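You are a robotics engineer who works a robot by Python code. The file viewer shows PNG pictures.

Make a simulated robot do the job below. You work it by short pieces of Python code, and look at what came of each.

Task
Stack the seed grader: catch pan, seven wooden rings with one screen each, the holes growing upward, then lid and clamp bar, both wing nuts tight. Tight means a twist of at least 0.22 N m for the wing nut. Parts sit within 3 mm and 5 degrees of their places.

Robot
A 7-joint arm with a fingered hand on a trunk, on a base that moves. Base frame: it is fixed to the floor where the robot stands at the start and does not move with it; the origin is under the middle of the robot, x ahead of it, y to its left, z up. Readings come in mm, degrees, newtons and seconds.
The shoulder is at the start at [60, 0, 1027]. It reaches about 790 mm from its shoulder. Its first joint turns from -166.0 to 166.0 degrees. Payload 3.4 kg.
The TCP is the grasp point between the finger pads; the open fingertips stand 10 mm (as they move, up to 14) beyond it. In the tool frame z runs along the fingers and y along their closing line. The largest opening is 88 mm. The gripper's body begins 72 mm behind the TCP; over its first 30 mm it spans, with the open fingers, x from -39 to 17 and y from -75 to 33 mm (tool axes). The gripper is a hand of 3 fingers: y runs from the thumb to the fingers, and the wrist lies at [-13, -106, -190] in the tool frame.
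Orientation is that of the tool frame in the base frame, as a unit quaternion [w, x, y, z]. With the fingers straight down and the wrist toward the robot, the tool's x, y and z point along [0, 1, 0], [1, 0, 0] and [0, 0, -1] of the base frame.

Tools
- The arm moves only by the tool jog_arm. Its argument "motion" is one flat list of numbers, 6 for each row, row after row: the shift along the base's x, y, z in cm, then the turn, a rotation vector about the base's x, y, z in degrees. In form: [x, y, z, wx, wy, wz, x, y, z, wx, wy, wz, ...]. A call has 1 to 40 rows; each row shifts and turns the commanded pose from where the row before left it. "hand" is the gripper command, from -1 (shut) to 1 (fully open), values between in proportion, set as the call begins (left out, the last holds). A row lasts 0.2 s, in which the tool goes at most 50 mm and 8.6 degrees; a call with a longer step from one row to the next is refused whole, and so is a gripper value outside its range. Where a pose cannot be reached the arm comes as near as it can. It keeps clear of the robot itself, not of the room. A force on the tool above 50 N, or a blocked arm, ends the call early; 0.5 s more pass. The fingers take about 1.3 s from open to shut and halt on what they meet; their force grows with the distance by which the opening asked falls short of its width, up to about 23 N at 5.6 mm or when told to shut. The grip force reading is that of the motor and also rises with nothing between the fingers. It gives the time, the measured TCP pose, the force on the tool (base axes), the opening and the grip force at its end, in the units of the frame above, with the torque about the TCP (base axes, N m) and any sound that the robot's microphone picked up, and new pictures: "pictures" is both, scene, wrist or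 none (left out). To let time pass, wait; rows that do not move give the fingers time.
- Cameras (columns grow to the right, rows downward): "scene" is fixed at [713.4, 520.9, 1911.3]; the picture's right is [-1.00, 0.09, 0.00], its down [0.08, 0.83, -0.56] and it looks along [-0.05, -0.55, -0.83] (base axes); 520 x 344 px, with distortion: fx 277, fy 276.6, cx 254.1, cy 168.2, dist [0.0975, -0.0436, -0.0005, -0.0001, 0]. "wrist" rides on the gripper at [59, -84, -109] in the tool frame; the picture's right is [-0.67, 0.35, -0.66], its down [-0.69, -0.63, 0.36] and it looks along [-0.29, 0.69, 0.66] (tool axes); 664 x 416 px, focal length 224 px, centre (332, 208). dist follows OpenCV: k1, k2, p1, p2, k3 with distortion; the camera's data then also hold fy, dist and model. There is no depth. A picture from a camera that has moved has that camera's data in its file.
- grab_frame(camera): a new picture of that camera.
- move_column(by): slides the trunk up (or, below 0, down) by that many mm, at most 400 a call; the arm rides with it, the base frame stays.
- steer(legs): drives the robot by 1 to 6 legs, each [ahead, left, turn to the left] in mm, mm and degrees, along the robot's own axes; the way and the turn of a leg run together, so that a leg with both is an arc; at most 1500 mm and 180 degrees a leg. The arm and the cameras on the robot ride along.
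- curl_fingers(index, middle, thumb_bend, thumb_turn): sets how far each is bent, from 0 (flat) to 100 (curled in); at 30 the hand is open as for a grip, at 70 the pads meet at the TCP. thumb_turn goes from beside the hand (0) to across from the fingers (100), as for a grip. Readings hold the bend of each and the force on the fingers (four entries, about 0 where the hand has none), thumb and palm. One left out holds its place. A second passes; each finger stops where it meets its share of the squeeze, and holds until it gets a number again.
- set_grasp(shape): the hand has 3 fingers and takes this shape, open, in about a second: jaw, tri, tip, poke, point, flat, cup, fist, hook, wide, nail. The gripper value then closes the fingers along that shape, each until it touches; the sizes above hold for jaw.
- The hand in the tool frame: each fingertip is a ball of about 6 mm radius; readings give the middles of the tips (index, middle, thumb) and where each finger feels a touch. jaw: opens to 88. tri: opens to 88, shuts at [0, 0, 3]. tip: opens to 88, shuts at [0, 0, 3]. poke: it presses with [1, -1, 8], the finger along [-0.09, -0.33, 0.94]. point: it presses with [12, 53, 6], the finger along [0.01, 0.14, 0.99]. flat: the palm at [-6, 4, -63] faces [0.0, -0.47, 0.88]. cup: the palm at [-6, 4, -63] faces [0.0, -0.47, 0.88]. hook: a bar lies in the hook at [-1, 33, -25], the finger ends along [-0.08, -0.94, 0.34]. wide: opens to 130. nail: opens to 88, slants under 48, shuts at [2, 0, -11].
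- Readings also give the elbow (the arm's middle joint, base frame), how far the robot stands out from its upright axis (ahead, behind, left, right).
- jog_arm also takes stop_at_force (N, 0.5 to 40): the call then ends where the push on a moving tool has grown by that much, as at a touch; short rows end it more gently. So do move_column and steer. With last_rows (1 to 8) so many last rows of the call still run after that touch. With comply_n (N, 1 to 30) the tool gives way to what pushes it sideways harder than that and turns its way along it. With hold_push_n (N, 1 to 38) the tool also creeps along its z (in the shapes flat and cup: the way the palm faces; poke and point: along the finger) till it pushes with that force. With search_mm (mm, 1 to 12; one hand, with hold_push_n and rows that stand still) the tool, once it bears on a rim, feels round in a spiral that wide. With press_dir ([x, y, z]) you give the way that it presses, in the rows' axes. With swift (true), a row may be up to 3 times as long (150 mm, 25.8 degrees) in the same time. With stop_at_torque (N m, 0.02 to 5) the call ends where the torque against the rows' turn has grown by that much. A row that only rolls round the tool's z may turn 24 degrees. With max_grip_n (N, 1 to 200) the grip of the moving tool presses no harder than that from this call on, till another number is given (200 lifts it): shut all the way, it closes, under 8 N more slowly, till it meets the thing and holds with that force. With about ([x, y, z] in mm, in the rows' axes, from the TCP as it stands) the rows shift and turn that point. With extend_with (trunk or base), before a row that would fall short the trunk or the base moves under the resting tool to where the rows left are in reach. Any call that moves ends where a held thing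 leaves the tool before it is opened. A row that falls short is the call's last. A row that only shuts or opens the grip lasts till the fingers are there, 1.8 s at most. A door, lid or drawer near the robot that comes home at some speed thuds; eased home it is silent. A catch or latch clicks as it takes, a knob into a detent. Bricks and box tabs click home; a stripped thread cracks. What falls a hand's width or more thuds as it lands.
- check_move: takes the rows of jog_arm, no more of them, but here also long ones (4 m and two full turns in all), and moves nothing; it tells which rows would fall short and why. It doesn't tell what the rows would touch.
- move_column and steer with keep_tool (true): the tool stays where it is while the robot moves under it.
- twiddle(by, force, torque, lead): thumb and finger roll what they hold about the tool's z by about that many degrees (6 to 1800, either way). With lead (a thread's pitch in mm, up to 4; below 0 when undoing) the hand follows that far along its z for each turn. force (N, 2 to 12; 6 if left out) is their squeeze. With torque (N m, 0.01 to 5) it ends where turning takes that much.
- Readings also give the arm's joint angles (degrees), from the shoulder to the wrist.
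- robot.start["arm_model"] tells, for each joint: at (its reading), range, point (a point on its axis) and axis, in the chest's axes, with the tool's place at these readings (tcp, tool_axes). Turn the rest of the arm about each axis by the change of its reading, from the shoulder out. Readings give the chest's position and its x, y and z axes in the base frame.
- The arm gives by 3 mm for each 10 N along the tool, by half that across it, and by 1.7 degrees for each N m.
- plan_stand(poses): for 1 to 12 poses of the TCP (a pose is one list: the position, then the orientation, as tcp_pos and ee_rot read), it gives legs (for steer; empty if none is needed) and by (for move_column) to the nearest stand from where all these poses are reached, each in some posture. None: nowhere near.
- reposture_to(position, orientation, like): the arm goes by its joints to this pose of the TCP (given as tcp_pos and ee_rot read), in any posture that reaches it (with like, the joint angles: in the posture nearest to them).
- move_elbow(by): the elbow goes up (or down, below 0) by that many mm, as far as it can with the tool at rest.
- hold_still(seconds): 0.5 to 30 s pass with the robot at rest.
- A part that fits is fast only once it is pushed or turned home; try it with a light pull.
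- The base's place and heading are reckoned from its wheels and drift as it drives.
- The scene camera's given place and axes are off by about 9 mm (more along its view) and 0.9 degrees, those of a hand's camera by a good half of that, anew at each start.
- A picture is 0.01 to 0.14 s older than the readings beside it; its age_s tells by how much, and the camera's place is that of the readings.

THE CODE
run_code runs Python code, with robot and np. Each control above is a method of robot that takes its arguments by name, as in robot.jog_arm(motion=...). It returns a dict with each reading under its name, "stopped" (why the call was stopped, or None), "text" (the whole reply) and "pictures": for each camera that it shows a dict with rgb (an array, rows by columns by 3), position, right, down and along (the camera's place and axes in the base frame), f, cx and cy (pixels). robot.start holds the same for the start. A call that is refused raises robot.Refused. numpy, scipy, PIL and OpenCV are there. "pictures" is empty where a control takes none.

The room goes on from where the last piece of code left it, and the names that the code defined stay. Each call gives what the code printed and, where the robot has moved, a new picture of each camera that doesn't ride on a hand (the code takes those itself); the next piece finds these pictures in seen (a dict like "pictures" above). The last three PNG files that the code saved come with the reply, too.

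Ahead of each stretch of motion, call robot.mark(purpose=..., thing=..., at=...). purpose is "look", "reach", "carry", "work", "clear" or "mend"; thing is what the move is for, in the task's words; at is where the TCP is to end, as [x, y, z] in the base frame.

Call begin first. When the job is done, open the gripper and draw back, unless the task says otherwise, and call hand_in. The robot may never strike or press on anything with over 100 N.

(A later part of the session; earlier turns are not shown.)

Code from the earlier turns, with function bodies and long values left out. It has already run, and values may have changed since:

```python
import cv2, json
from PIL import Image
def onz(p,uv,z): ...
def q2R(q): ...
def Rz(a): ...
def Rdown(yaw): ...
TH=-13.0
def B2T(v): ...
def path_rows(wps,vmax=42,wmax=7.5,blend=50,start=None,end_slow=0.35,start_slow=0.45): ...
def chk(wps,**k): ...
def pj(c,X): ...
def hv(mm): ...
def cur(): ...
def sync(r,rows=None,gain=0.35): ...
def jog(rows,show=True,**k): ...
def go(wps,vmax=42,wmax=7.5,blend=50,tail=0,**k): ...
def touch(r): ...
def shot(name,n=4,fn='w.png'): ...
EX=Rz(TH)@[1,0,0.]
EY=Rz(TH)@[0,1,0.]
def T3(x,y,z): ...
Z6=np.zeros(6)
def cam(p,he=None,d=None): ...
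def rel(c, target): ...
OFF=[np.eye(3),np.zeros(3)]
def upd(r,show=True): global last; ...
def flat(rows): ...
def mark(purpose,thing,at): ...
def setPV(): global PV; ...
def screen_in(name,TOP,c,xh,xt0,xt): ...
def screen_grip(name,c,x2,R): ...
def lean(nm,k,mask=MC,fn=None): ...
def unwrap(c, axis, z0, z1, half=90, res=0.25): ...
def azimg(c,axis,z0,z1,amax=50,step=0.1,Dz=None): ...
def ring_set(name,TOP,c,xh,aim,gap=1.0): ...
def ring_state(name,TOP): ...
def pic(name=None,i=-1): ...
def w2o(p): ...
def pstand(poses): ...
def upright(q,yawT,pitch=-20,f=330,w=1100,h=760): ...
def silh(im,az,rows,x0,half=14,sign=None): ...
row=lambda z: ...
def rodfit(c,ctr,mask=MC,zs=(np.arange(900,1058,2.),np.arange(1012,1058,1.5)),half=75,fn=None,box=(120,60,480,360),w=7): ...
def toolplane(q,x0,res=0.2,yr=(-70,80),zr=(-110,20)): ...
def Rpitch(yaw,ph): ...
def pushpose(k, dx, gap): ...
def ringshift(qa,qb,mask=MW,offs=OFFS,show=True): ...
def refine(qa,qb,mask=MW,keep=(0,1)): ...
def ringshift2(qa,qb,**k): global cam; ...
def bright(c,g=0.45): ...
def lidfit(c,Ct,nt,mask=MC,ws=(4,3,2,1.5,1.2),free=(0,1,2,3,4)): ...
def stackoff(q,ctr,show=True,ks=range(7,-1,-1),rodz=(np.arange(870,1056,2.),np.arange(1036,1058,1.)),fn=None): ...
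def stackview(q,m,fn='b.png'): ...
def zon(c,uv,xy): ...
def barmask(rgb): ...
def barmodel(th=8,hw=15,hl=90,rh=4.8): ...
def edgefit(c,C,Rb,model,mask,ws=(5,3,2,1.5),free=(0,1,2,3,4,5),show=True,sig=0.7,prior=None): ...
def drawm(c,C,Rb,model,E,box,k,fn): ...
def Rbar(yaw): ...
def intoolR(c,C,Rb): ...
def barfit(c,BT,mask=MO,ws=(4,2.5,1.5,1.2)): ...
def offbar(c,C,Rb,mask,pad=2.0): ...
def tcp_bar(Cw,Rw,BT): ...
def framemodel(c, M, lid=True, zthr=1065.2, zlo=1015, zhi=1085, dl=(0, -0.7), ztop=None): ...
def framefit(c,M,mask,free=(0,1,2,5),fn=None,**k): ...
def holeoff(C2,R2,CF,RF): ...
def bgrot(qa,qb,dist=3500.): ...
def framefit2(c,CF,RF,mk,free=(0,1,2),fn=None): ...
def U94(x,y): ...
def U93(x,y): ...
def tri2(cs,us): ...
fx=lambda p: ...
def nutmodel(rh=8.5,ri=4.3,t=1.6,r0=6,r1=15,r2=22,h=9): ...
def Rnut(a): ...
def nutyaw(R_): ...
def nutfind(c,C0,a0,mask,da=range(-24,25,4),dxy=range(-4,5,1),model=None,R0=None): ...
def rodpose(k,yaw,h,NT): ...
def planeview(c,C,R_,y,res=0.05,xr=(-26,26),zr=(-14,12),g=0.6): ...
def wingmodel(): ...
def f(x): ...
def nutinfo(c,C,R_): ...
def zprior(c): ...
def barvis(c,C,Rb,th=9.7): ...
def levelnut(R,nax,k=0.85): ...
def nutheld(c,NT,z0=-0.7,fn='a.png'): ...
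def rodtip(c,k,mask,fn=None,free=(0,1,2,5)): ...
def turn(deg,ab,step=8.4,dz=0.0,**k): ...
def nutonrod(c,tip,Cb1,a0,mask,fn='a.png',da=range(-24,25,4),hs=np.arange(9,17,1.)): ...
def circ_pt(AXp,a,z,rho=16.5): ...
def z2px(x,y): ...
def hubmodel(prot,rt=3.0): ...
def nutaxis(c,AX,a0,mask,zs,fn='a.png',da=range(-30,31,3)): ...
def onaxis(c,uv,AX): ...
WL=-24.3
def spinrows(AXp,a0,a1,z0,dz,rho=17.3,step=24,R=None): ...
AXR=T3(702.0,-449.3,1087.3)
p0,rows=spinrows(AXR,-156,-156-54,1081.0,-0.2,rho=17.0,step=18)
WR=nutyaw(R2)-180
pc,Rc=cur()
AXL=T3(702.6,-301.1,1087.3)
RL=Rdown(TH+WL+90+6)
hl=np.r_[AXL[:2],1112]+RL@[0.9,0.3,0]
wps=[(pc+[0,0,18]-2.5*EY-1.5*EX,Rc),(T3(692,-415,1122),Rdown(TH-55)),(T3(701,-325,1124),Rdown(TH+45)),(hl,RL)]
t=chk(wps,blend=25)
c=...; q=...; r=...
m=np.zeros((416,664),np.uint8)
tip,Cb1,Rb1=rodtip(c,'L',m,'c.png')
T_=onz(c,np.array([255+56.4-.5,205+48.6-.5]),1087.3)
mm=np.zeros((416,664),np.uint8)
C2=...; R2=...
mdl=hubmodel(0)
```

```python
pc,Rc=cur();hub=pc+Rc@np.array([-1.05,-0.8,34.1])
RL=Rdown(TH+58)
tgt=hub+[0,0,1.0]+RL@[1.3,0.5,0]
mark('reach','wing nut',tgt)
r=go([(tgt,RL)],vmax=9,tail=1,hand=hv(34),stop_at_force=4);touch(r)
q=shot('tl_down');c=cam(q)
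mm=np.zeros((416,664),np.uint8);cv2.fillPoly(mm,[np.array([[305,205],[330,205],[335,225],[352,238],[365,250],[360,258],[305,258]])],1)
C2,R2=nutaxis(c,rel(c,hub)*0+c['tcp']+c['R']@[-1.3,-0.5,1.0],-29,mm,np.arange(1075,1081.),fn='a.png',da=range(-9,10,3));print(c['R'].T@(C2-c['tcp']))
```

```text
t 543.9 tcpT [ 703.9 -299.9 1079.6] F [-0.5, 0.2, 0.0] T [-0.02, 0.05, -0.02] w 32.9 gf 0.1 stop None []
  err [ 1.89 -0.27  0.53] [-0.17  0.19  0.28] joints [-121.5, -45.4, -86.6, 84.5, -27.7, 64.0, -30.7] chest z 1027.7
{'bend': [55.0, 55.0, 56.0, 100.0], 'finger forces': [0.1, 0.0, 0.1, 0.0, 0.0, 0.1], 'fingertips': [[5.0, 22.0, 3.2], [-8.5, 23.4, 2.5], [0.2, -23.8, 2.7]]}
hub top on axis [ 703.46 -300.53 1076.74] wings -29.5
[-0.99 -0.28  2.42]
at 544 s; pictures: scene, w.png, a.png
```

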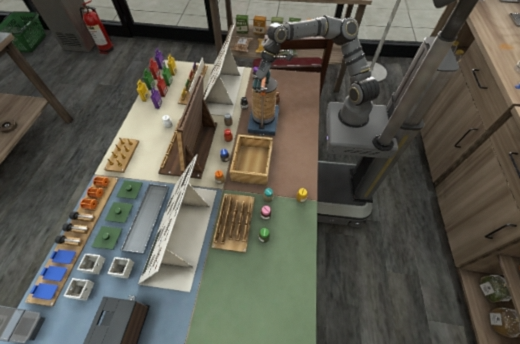

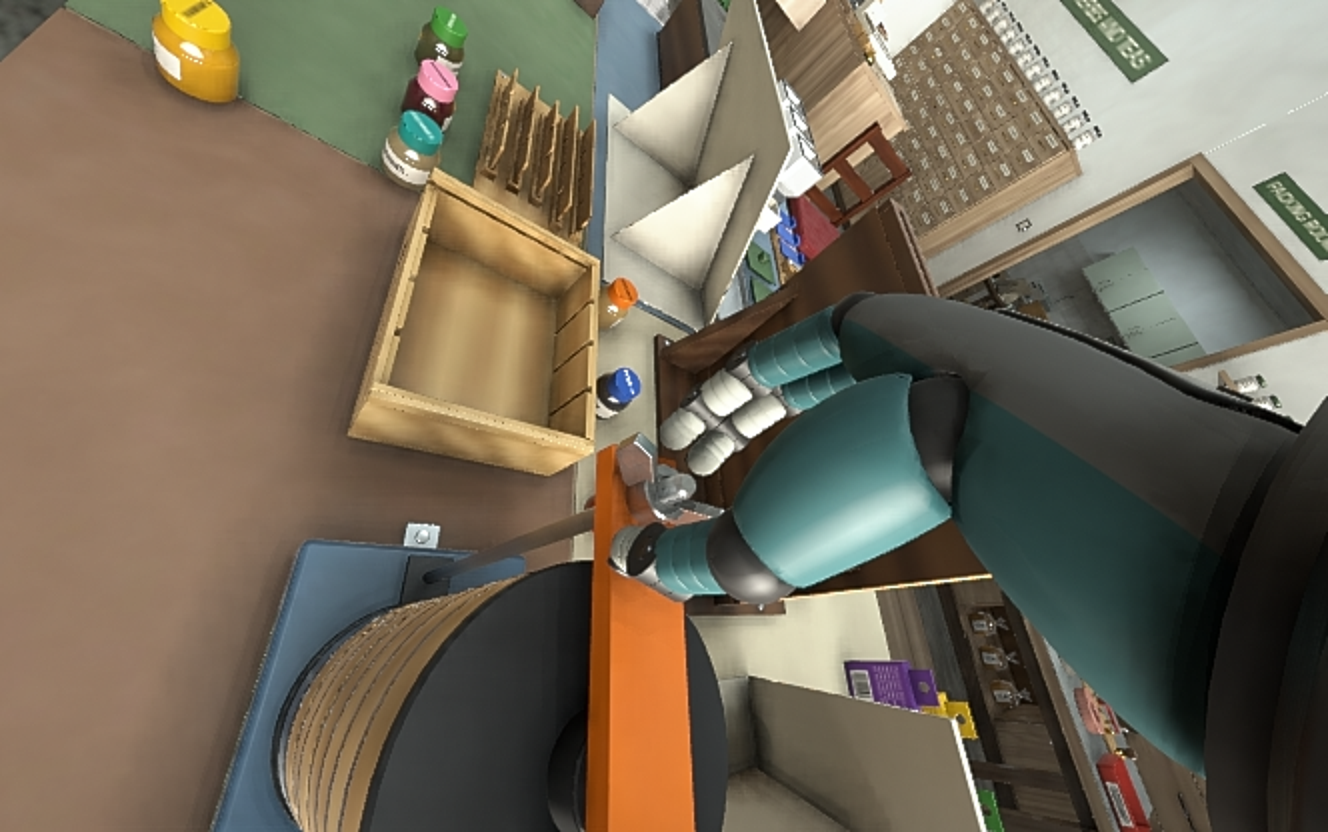

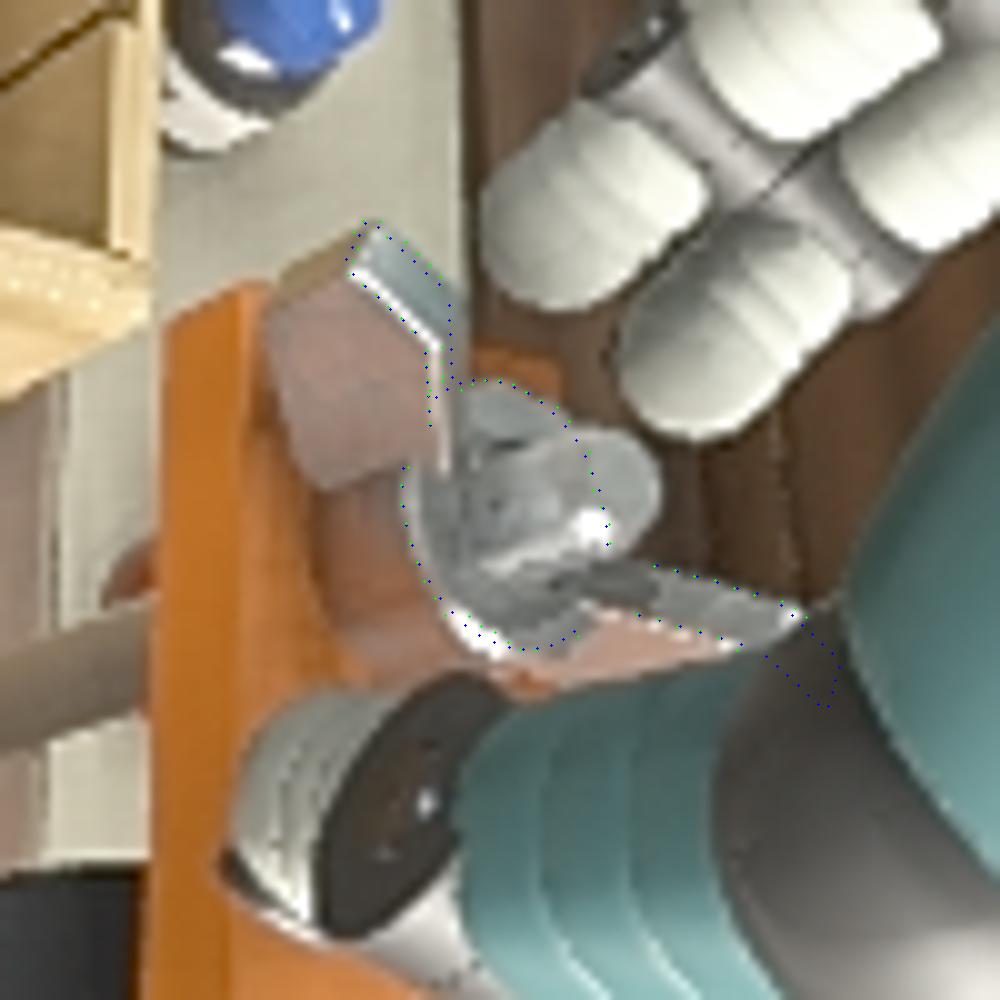

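```python
pc,Rc=cur()
mark('work','wing nut',pc+[0,0,-1.2])
r=jog([np.r_[Rc@[0.4,0,1.2]/10,0,0,0]]+[Z6]*5,hand=-1,max_grip_n=20);touch(r)
print(r['text'])
q=shot('tl_grip');c=cam(q)
Image.fromarray(bright(c,.8)['rgb'].astype('u1')).crop((285,200,375,290)).resize((1080,1080),Image.BICUBIC).save('c.png')
```

```text
t 545.7 tcpT [ 700.8 -299.5 1077.5] F [-3.4, -1.2, 0.9] T [-0.04, 0.01, -0.01] w 9.0 gf 19.9 stop None []
{'bend': [68.0, 67.0, 65.0, 100.0], 'finger forces': [10.5, 7.3, 0.0, 0.0, 21.6, 0.0], 'fingertips': [[5.2, 9.7, 2.5], [-9.8, 9.5, 3.1], [-0.8, -11.7, 3.1]], 'touch': [[3.6, 7.3, 3.3], [-7.9, 7.3, 2.5], [0.0, -9.0, 2.9]]}
time_s: 545.7
tcp_pos: [522.7, -500.3, 1077.5]
ee_rot: [-0.003, 0.378, 0.926, -0.003]
contact_force: [-3.4, -1.2, 0.9]
mean force: [-1.32, -0.66, 1.28]
torque: [-0.04, 0.01, -0.01]
grip_width: 9.0
grasp_force: 19.9
shape: jaw
bend: [68.0, 67.0, 65.0, 100.0]
finger forces: [10.5, 7.3, 0.0, 0.0, 21.6, 0.0]
fingertips: [[5.2, 9.7, 2.5], [-9.8, 9.5, 3.1], [-0.8, -11.7, 3.1]]
touch: [[3.6, 7.3, 3.3], [-7.9, 7.3, 2.5], [0.0, -9.0, 2.9]]
joint angles: [-121.2, -45.4, -86.5, 84.9, -27.7, 63.9, -30.8]
elbow: [160.0, -656.6, 1213.4]
joints allow a turn about the tool's z of: [130.0, -60.0]
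trunk travel left (down, up): [-501.0, 89.0]
robot x, y, heading: [7.1, -482.5, -11.9]
stands out: [545.0, 279.0, 271.0, 279.0]
chest position: [8.2, -481.6, 1027.7]
chest axes: [[0.9781, -0.2081, 0.0007], [0.2081, 0.9781, 0.0], [-0.0007, 0.0001, 1.0]]
at 546 s; pictures: scene, w.png, c.png
```

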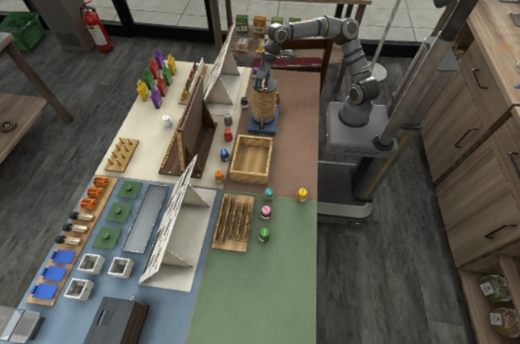

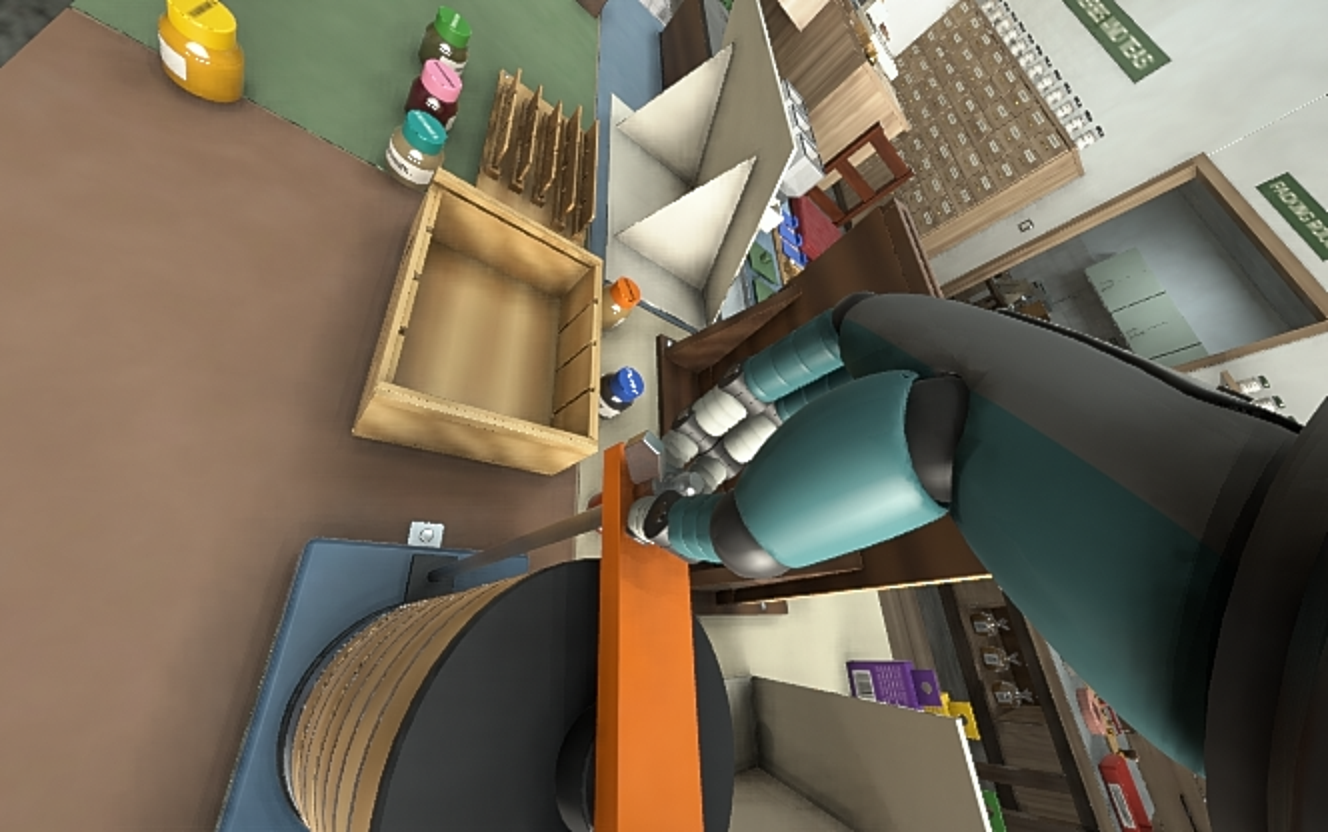

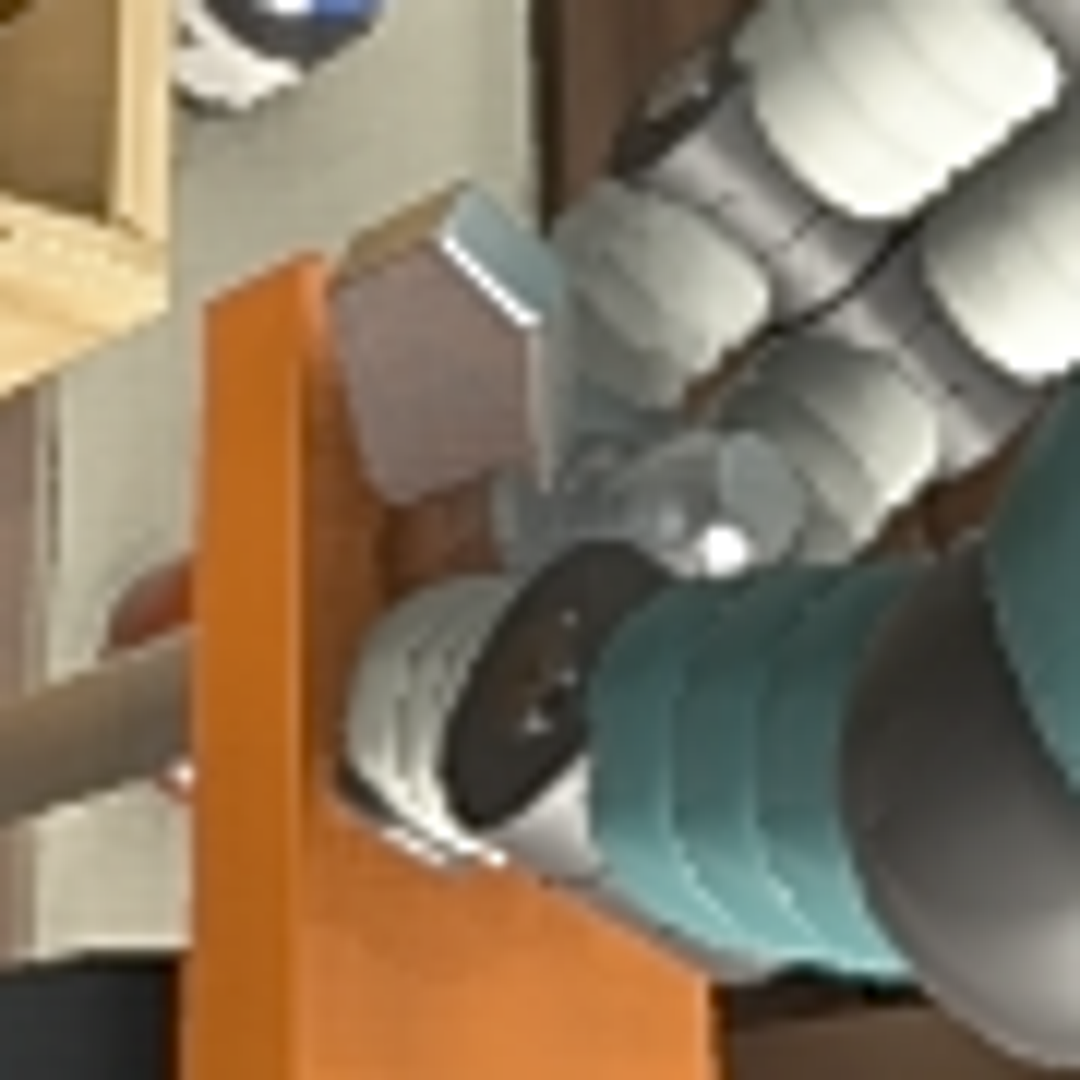

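```python
print(robot.check_move(motion=flat([np.r_[0,0,0,0,0,-5]]*31))['text'])
pc,Rc=cur();ab=Rc@np.array([-1.9,0,0]);ab[2]=0
mark('work','wing nut',pc+ab)
r=turn(-155,ab,step=5,dz=-0.4,stop_at_torque=0.28)
q=shot('tl_t1');c=cam(q)
Image.fromarray(bright(c,.8)['rgb'].astype('u1')).crop((285,200,375,290)).resize((1080,1080),Image.BICUBIC).save('c.png')
```

```text
would fall short: row 28, 29, 30, 31 (row 28: joint 1, 6 at its end (1 is at the shoulder); short by 1.0 mm and 4.0 degrees; another posture of the arm reaches the last pose; with extend_with the robot looks for a place from which the rows are in reach)
fingertips at the last pose, as now bent (base frame): [[526.0, -511.0, 1075.0], [511.0, -506.0, 1075.0], [528.0, -488.0, 1075.0]]
t 551.5 tcpT [ 708.4 -300.1 1077.8] F [7.3, 0.1, 2.0] T [-0.03, 0.04, 0.14] w 6.7 gf 20.0 stop None []
{'bend': [71.0, 64.0, 67.0, 100.0], 'finger forces': [8.0, 12.6, 0.0, 0.0, 19.1, 0.1], 'fingertips': [[5.5, 3.4, 2.1], [-8.5, 12.2, 2.1], [0.1, -8.5, 2.1]], 'touch': [[3.2, 3.0, 2.1], [-7.7, 9.4, 4.4], [-0.1, -6.8, 2.5]]}
['joint angles: [-164.4, -43.7, -106.7, 66.7, -75.1, 114.6, 115.6]', 'out of reach, approached as far as the arm can: row 28 (row 28: joint 1, 6 at its end (1 is at the shoulder); short by 1.0 mm and 5.0 degrees)', "joints allow a turn about the tool's z of: [0.0, -190.0]"]
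yaw -77.2
at 552 s; pictures: scene, w.png, c.png
```

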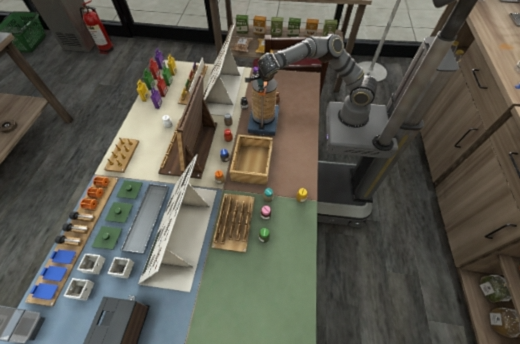

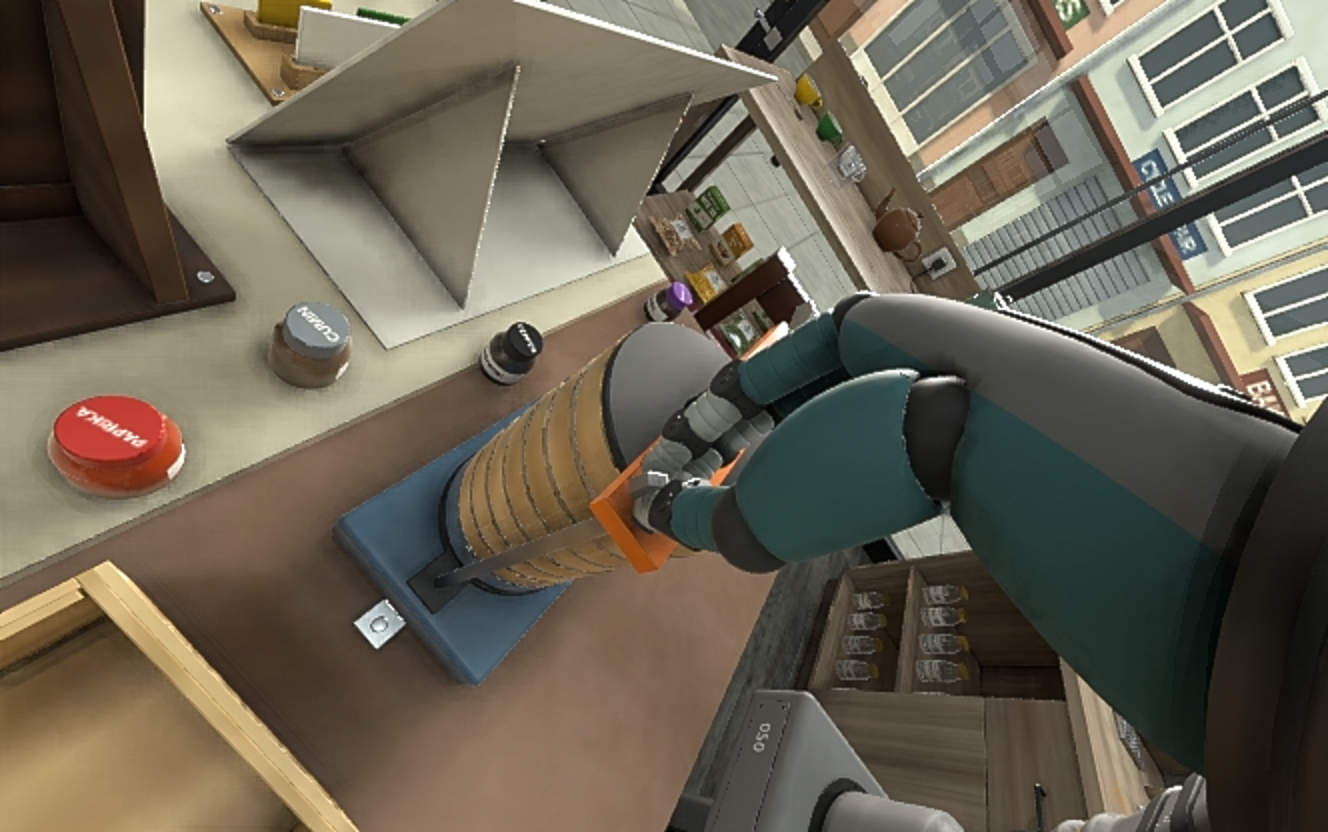

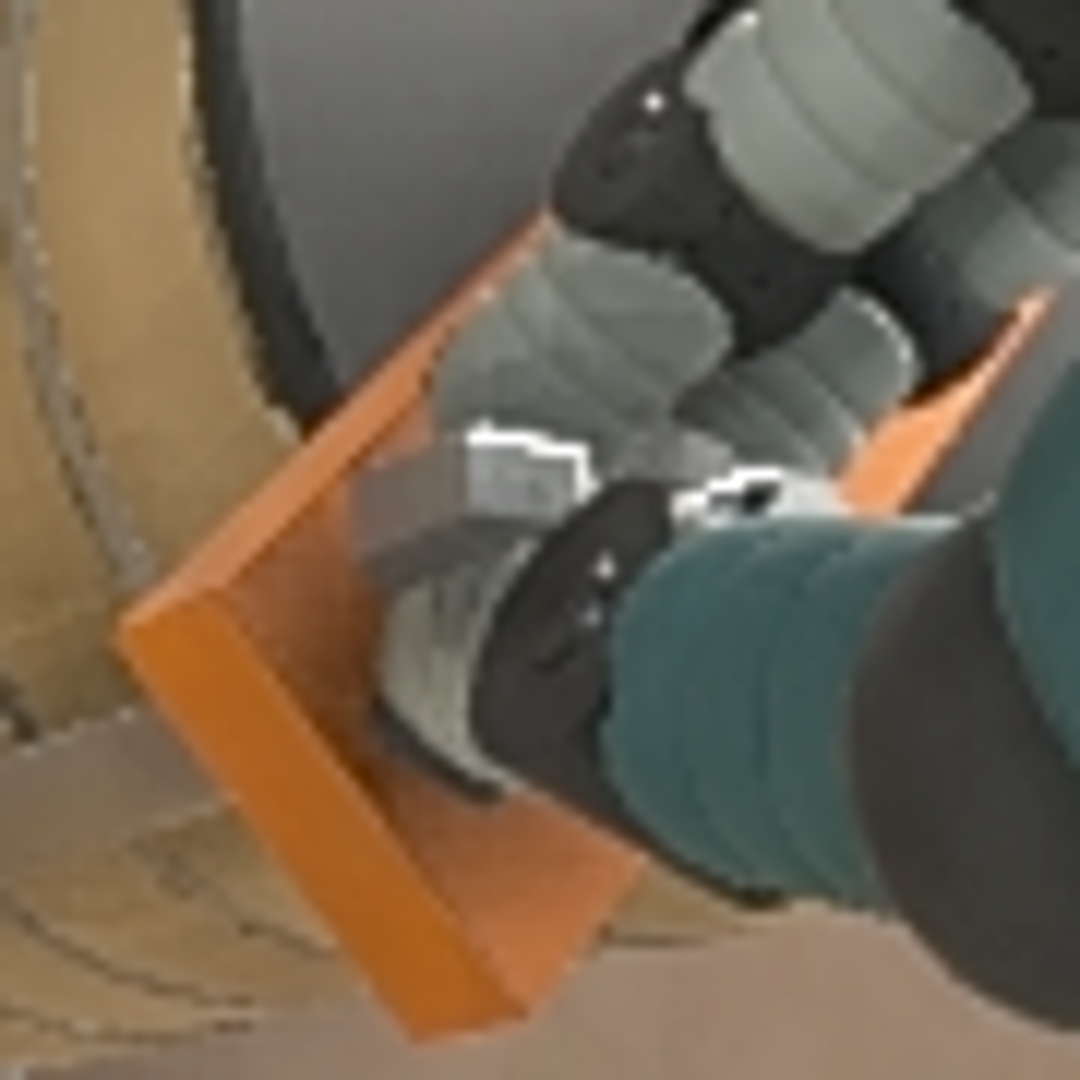

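```python
mm=np.zeros((416,664),np.uint8);cv2.fillPoly(mm,[np.array([[310,232],[336,232],[336,243],[326,246],[312,250]])],1)
im=np.array(Image.fromarray(bright(c,.8)['rgb'].astype('u1')).crop((295,210,365,280)).resize((1050,1050),Image.BICUBIC))
AXw=T3(702.6,-300.8,1077.7)
print('nut in tool',c['R'].T@(AXw-c['tcp']))
for a,col in ((40,(255,0,0)),(50,(0,255,0)),(60,(0,0,255))):
    for u in pj(c,AXw+hubmodel(0)[0]@Rnut(a).T): cv2.circle(im,(int((u[0]+.5-295)*15),int((u[1]+.5-210)*15)),2,col,-1)
Image.fromarray(im).save('a.png')
for px in ((285+465/12-.5,200+472/12-.5),(285+590/12-.5,200+482/12-.5)):
    P_=B2T(onz(c,np.array(px),1086.9))-B2T(AXw);print(P_,np.hypot(*P_[:2]),np.degrees(np.arctan2(P_[1],P_[0])))
```

```text
nut in tool [-5.84 -0.51 -0.12]
[15.25 14.56  9.2 ] 21.088623935985616 43.68089826293887
[10.37  8.56  9.2 ] 13.445814849323837 39.52011227008479
at 552 s; pictures: a.png
```

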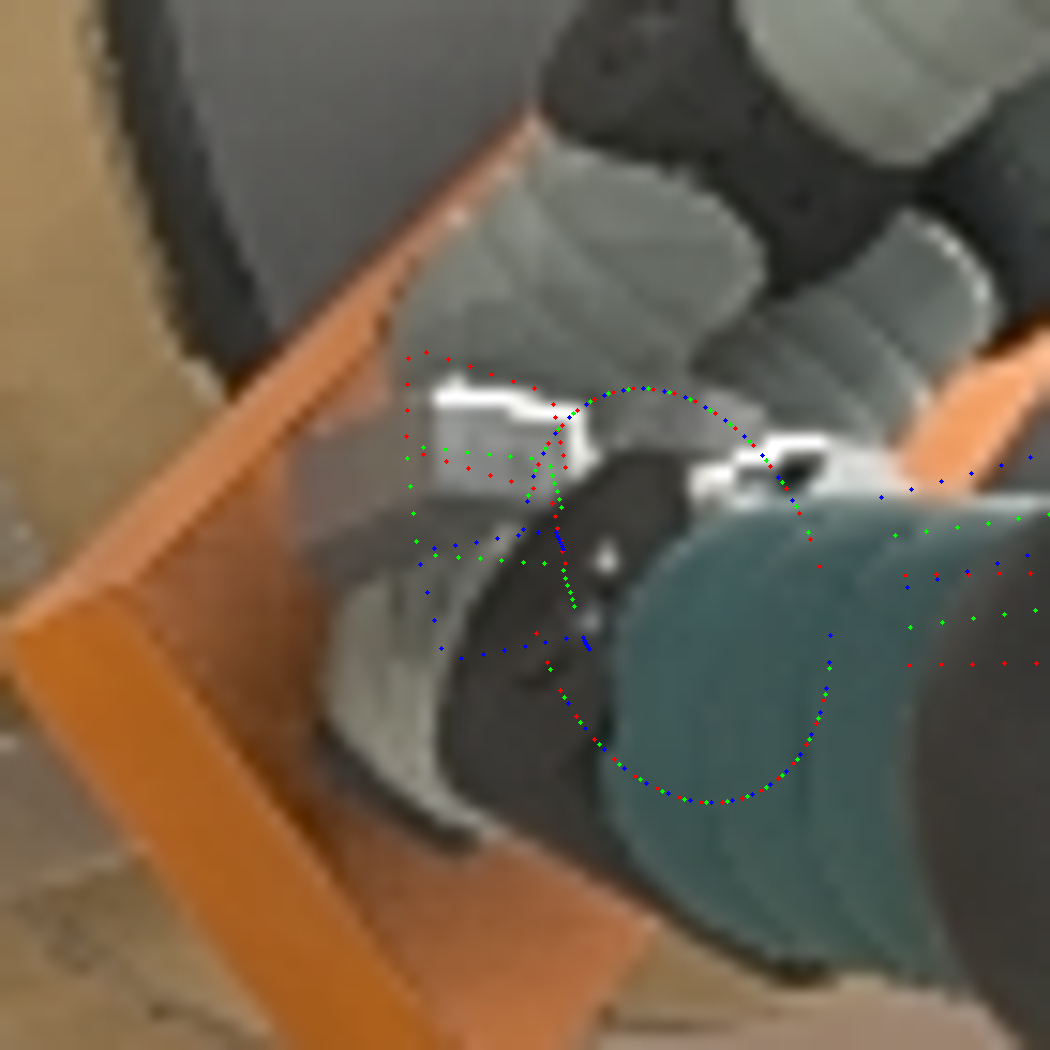

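```python
WL=45.0
pc,Rc=cur();AXR=T3(702.3,-448.9,1087.3)
NC=np.array([-4.7,0,0])
def spanpose(AX,yaw,z): R=Rdown(TH+yaw);return np.r_[AX[:2],z]-R@NC,R
pS,RSp=spanpose(AXR,WR+40.3+13,1083.0);print(WR,B2T(pS))
wps=[(pc+[0,0,24],Rc),(T3(704,-335,1114),Rdown(TH-58)),(pS+[0,0,31]+25*EY,Rdown(TH+2)),(pS+[0,0,22],RSp),(pS,RSp)]
rows=path_rows(wps,vmax=28,blend=16)
print(len(rows));print(np.cumsum(np.array(rows),0).round(1))
print(robot.check_move(motion=flat(rows+[np.r_[0,0,0,0,0,-10]]*12))['text'])
```

```text
-42.723889873769764 [ 701.44 -444.28 1083.  ]
15
[[ -0.   -0.    1.3   0.    0.    0. ]
 [ -0.2  -0.6   2.6  -0.    0.1   3.4]
 [ -0.7  -1.9   3.1  -0.    0.3  10.8]
 [ -1.1  -3.1   3.5  -0.1   0.4  18.3]
 [ -1.4  -4.2   3.6  -0.1   0.5  25.8]
 [ -1.7  -5.2   3.6  -0.1   0.5  33.3]
 [ -2.   -6.2   3.6  -0.1   0.5  40.8]
 [ -2.3  -7.3   3.6  -0.1   0.5  48.3]
 [ -2.5  -8.3   3.6  -0.1   0.5  55.8]
 [ -2.8  -9.3   3.6  -0.1   0.5  63.3]
 [ -3.1 -10.3   3.6  -0.1   0.5  70.8]
 [ -3.3 -11.4   3.5  -0.1   0.5  78.3]
 [ -3.8 -13.3   2.9  -0.1   0.5  85.8]
 [ -3.9 -13.9   1.5  -0.1   0.5  87.8]
 [ -3.9 -13.9   0.5  -0.1   0.5  87.8]]
would fall short: row 1 (row 1: joint 1, 6 at its end (1 is at the shoulder); short by 7.0 mm and 0.0 degrees; another posture of the arm reaches the last pose; with extend_with the robot looks for a place from which the rows are in reach)
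fingertips at the last pose, as now bent (base frame): [[491.0, -647.0, 1080.0], [474.0, -646.0, 1079.0], [493.0, -633.0, 1080.0]]
at 552 s; pictures: scene
```

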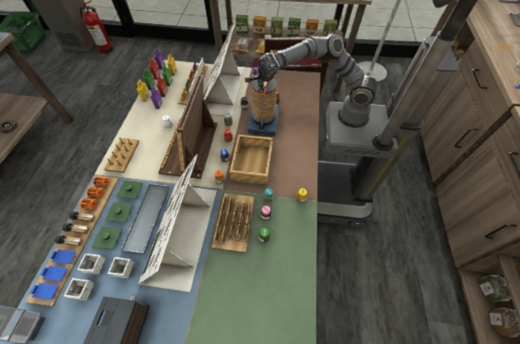

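```python
nut=T3(702.6,-300.8,1077.7)
def about_nut(da,dz): Rr=Rz(da);return nut+Rr@(pc-nut)+[0,0,dz],Rr@Rc
wps=[about_nut(8,7),about_nut(16,24),(T3(704,-335,1113),Rdown(TH-45)),(pS+[0,0,30]+25*EY,Rdown(TH+4)),(pS+[0,0,22],RSp),(pS,RSp)]
rows=path_rows(wps,vmax=28,blend=16)
print(len(rows));print(np.cumsum(np.array(rows),0).round(1))
print(robot.check_move(motion=flat(rows+[np.r_[0,0,0,0,0,-10]]*12))['text'])
print(robot.check_move(motion=flat(rows+[np.r_[0,0,0,0,0,-10]]*14))['text'])
```

```text
15
[[  0.    0.    0.3  -0.   -0.    3.2]
 [  0.    0.1   1.    0.    0.    9.2]
 [ -0.1  -0.1   2.3  -0.    0.   16.2]
 [ -0.5  -1.4   2.9  -0.1   0.2  23.3]
 [ -1.1  -2.9   3.4  -0.2   0.4  30.3]
 [ -1.4  -4.2   3.5  -0.2   0.4  37.4]
 [ -1.7  -5.3   3.5  -0.2   0.4  44.4]
 [ -2.1  -6.5   3.5  -0.2   0.4  51.5]
 [ -2.4  -7.7   3.5  -0.2   0.4  58.5]
 [ -2.7  -8.9   3.5  -0.2   0.4  65.6]
 [ -3.  -10.    3.5  -0.2   0.4  72.6]
 [ -3.3 -11.3   3.5  -0.2   0.4  79.7]
 [ -3.8 -13.3   2.8  -0.2   0.4  86.4]
 [ -3.9 -13.9   1.4  -0.2   0.4  87.8]
 [ -3.9 -13.9   0.5  -0.2   0.4  87.8]]
every row is in reach
fingertips at the last pose, as now bent (base frame): [[491.0, -647.0, 1080.0], [474.0, -646.0, 1079.0], [493.0, -633.0, 1080.0]]
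would fall short: row 28, 29 (row 28: joint 1, 6 at its end (1 is at the shoulder); short by 2.0 mm and 5.0 degrees; the last pose is in reach with the trunk moved by 50.0 mm; with extend_with the robot looks for a place from which the rows are in reach)
fingertips at the last pose, as now bent (base frame): [[488.0, -647.0, 1080.0], [473.0, -640.0, 1079.0], [495.0, -635.0, 1080.0]]
at 552 s; pictures: scene
```

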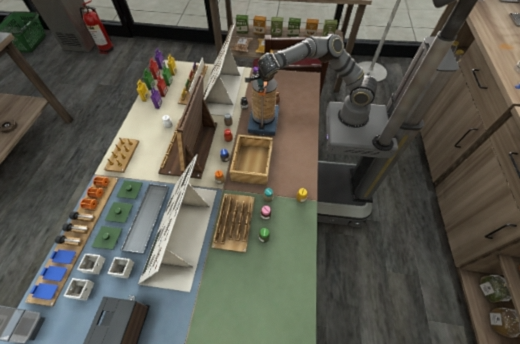

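```python
mark('reach','wing nut',pS)
wps=[about_nut(8,7),about_nut(16,25),(T3(704,-335,1114),Rdown(TH-45)),(pS+[0,0,32]+22*EY,Rdown(TH+5)),(pS+[0,0,24],RSp),(pS,RSp)]
rows=[Z6]*2+path_rows(wps,vmax=24,blend=14)+[Z6]
r=jog(rows,hand=hv(24),max_grip_n=200);touch(r);print(r['joint angles'],[l for l in r['text'].split('\n') if 'allow' in l or 'short' in l])
q=shot('tr_in');c=cam(q)
Image.fromarray(bright(c,.8)['rgb'].astype('u1')).crop((285,200,375,290)).resize((1080,1080),Image.BICUBIC).save('c.png')
```

```text
t 558.1 tcpT [ 696.7 -445.5 1082.6] F [-0.6, 0.3, -0.3] T [0.02, -0.01, -0.02] w 24.3 gf 0.1 stop None []
{'bend': [59.0, 59.0, 59.0, 100.0], 'finger forces': [0.0, 0.1, 0.0, 0.1, 0.1, 0.1], 'fingertips': [[5.0, 17.5, 2.7], [-9.1, 17.6, 3.4], [0.5, -17.7, 2.1]]}
[-103.3, -66.0, -63.1, 98.7, -74.8, 76.3, 22.4] ["joints allow a turn about the tool's z of: [120.0, -90.0]"]
at 558 s; pictures: scene, w.png, c.png
```

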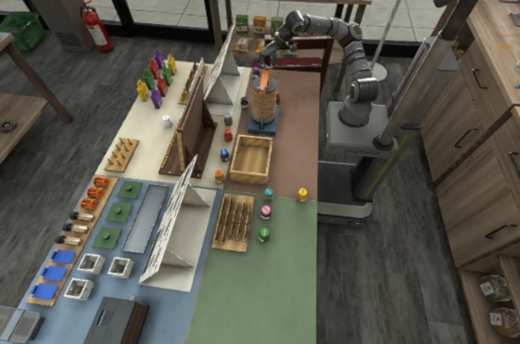

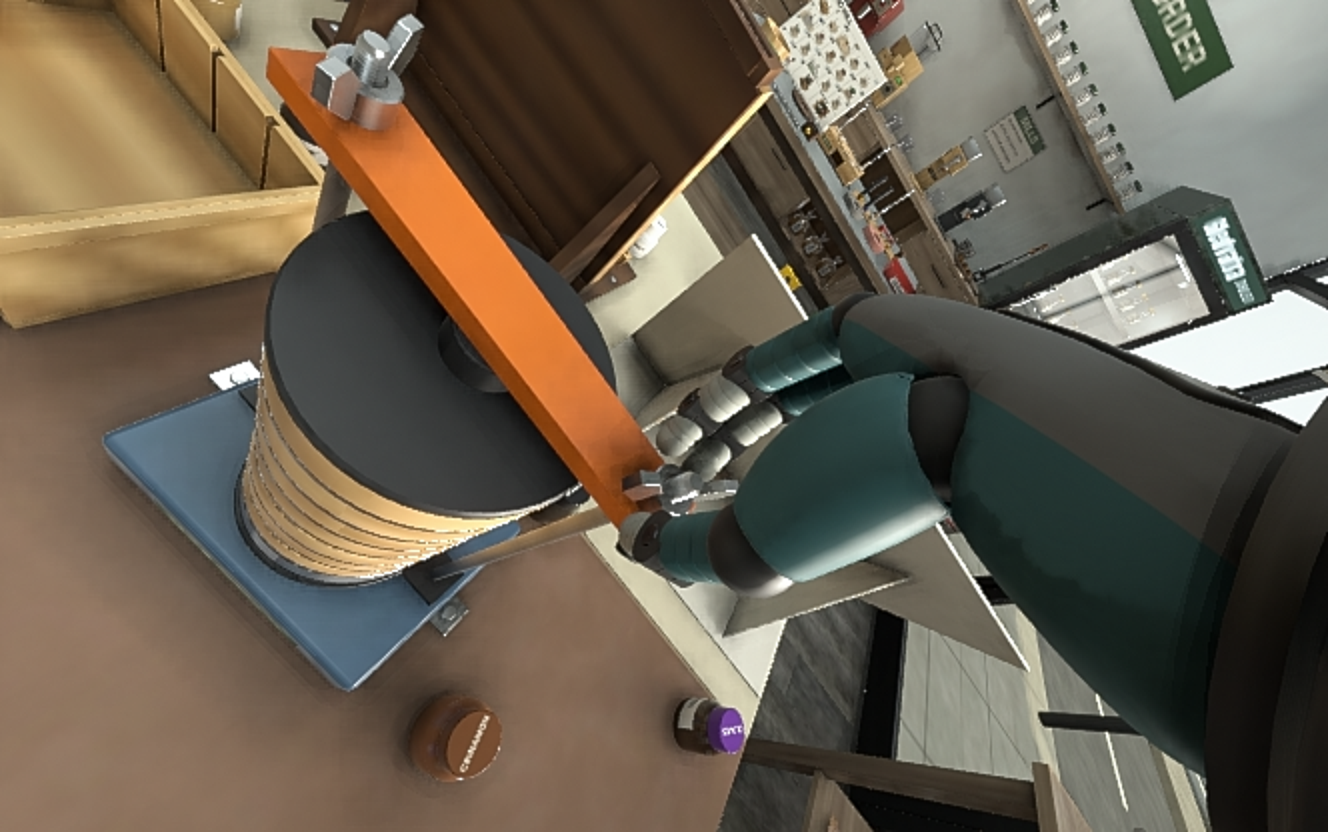

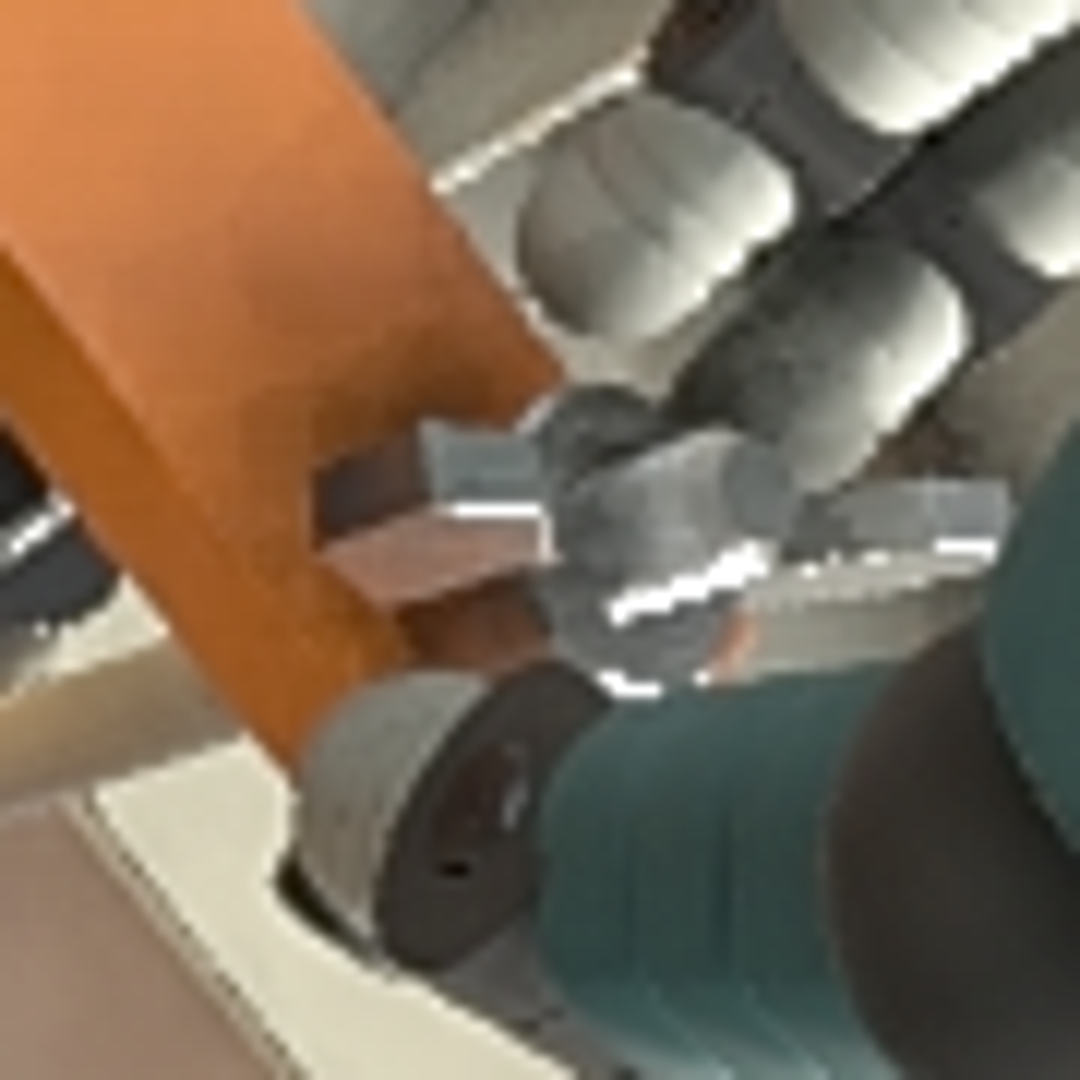

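```python
m=np.zeros((416,664),np.uint8)
cv2.fillPoly(m,[np.array([[128,20],[156,20],[152,50],[185,68],[205,50],[333,225],[325,234],[308,236],[308,265],[128,45]])],1)
tip,Cb1,Rb1=rodtip(c,'R',m,None);print('tip',B2T(tip),c['R'].T@(tip-c['tcp']))
mdl=barvis(c,Cb1,Rb1);C_,R_,E=edgefit(c,Cb1,Rb1,mdl,m,ws=(1.5,1.2),free=(0,1,2,3,4,5));print('slope along bar',np.degrees(R_[2,0]),'across',np.degrees(R_[2,1]))
drawm(c,C_,R_,mdl,E,(120,0,380,280),4,'b.png')
T_=onz(c,np.array([285+760/12-.5,200+488/12-.5]),1087.3);print(B2T(T_),c['R'].T@(T_-c['tcp']))
mm=np.zeros((416,664),np.uint8);cv2.fillPoly(mm,[np.array([[308,230],[342,228],[350,237],[368,237],[366,252],[340,260],[308,254]])],1)
for AX in (tip,T_): C2,R2=nutaxis(c,AX,-43,mm,np.arange(1074,1081.),fn='a.png',da=range(-9,10,3));print(c['R'].T@(C2-c['tcp']))
C,R_,E=edgefit(bright(c,.7),C2,R2,hubmodel(0),mm,ws=(1.2,1.0),sig=.5,free=(0,1,2,5))
```

```text
C [ 703.55 -373.83 1067.57] tool [69.06 19.87 14.71] rot in tool [-0.14  0.21 11.48] med 0.00 n 172 inl 0.97
tip [ 703.32 -448.47 1086.28] [-4.36  5.77 -3.53]
C [ 703.67 -374.47 1067.42] tool [68.41 19.86 14.87] rot in tool [-0.24  0.72 11.07] med 0.01 n 160 inl 0.99
slope along bar 0.38803648001311924 across 0.1470387144280229
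[ 703.32 -450.   1087.3 ] [-5.86  5.48 -4.55]
hub top on axis [ 702.69 -449.82 1078.09] wings -41.8
[-5.52  4.92  4.66]
hub top on axis [ 703.28 -450.09 1077.48] wings -41.9
[-5.89  5.44  5.27]
C [ 703.18 -450.06 1077.61] tool [-5.84  5.35  5.14] rot in tool  med 0.18 n 85 inl 0.89
at 558 s; pictures: b.png, a.png
```

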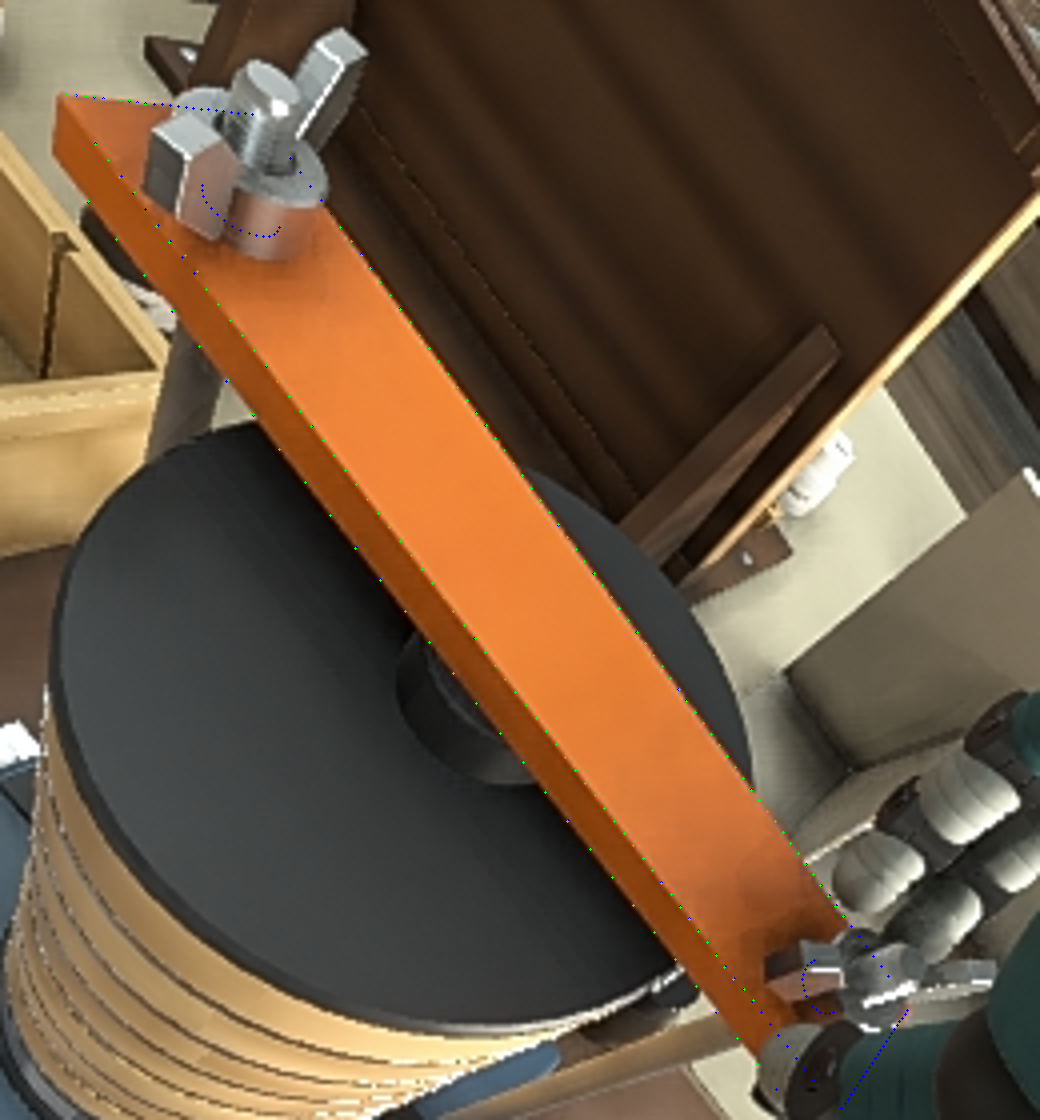

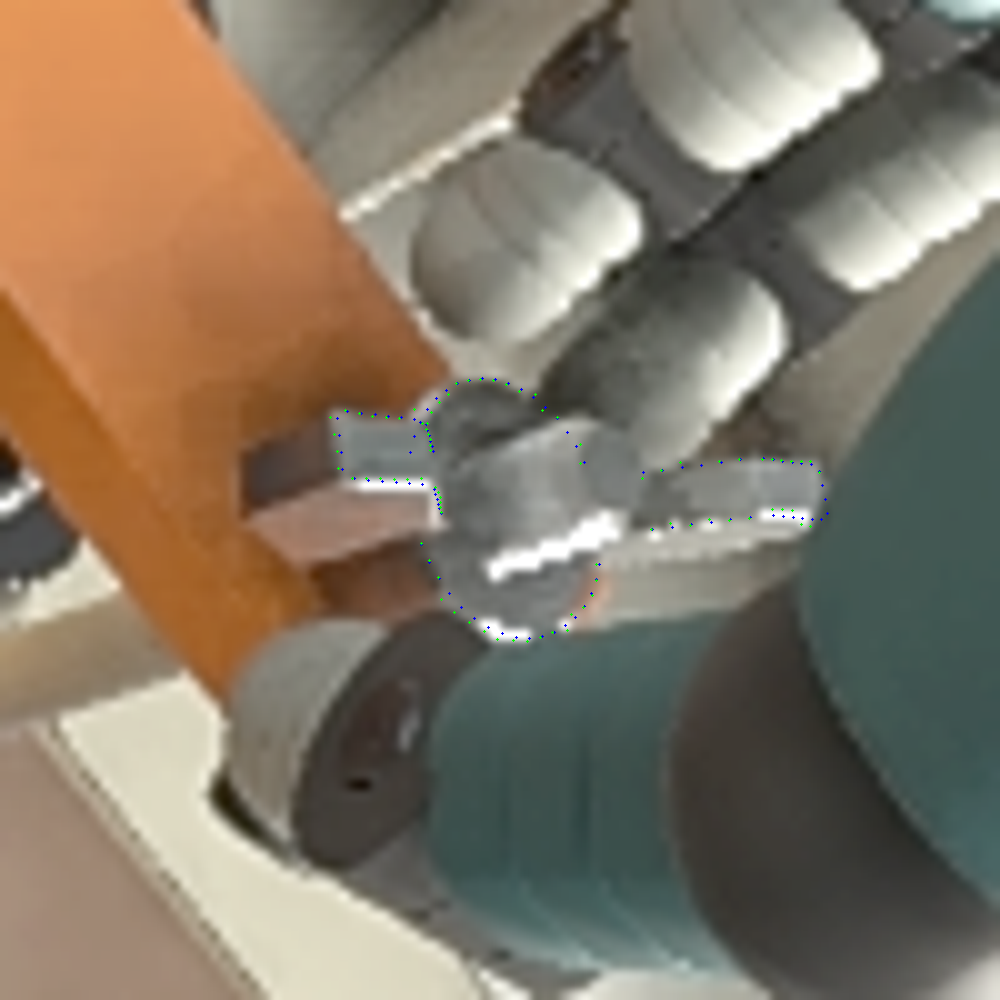

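```python
def spanturn(deg,shift_tool,step=4.0,dz=0.0,NC=np.array([-4.3,0,0]),**k):
    pc,Rc=cur();n=int(np.ceil(abs(deg)/step));rows=[np.r_[0,0,dz/n/10,0,0,deg/n] for _ in range(n)]
    s=Rc@np.array(shift_tool,float)
    rows[0][:3]+=s/20;rows[1][:3]+=s/20;rows[0][5]*=0.5
    ab=Rc@NC;ab[2]=0
    r=upd(robot.jog_arm(motion=flat(rows),about=[float(v) for v in OFF[0].T@ab],**k));sync(r);touch(r)
    print([l for l in r['text'].split('\n') if not any(l.startswith(s) for s in('time_s','tcp_pos','ee_rot','contact_force','torque:','grip_width','grasp_force','shape','bend','finger','touch','elbow','trunk','robot x','stands','chest'))])
    R=q2R(r['ee_rot']);y=B2T(R[:,1]);ta=np.array(r['torque'])[2]+np.cross(-(R@NC),np.array(r['contact_force']))[2]/1000
    print('yaw %.1f'%np.degrees(np.arctan2(y[1],y[0])),'twist about nut %.3f'%ta);return r
pc,Rc=cur();mark('work','wing nut',np.r_[AXR[:2],pc[2]])
r=spanturn(-114,[-1.4,4.2,0],dz=-0.3,stop_at_torque=0.28)
q=shot('tr_t1');c=cam(q)
Image.fromarray(bright(c,.8)['rgb'].astype('u1')).crop((285,200,375,290)).resize((1080,1080),Image.BICUBIC).save('c.png')
```

```text
t 564.4 tcpT [ 707.1 -449.6 1082.8] F [-3.7, 0.0, -1.2] T [-0.01, -0.03, 0.24] w 24.2 gf 0.3 stop None []
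{'bend': [59.0, 59.0, 59.0, 100.0], 'finger forces': [0.0, 5.1, 0.0, 0.1, 6.4, 0.0], 'fingertips': [[5.0, 17.5, 2.7], [-8.2, 18.9, 2.3], [0.5, -17.7, 2.1]], 'touch': [None, [-12.0, 16.5, 3.7], [3.0, -15.6, 1.7]]}
['joint angles: [-150.0, -40.4, -115.9, 63.4, -67.9, 114.9, 116.9]', "joints allow a turn about the tool's z of: [0.0, -200.0]"]
yaw -101.0 twist about nut 0.234
at 564 s; pictures: scene, w.png, c.png
```

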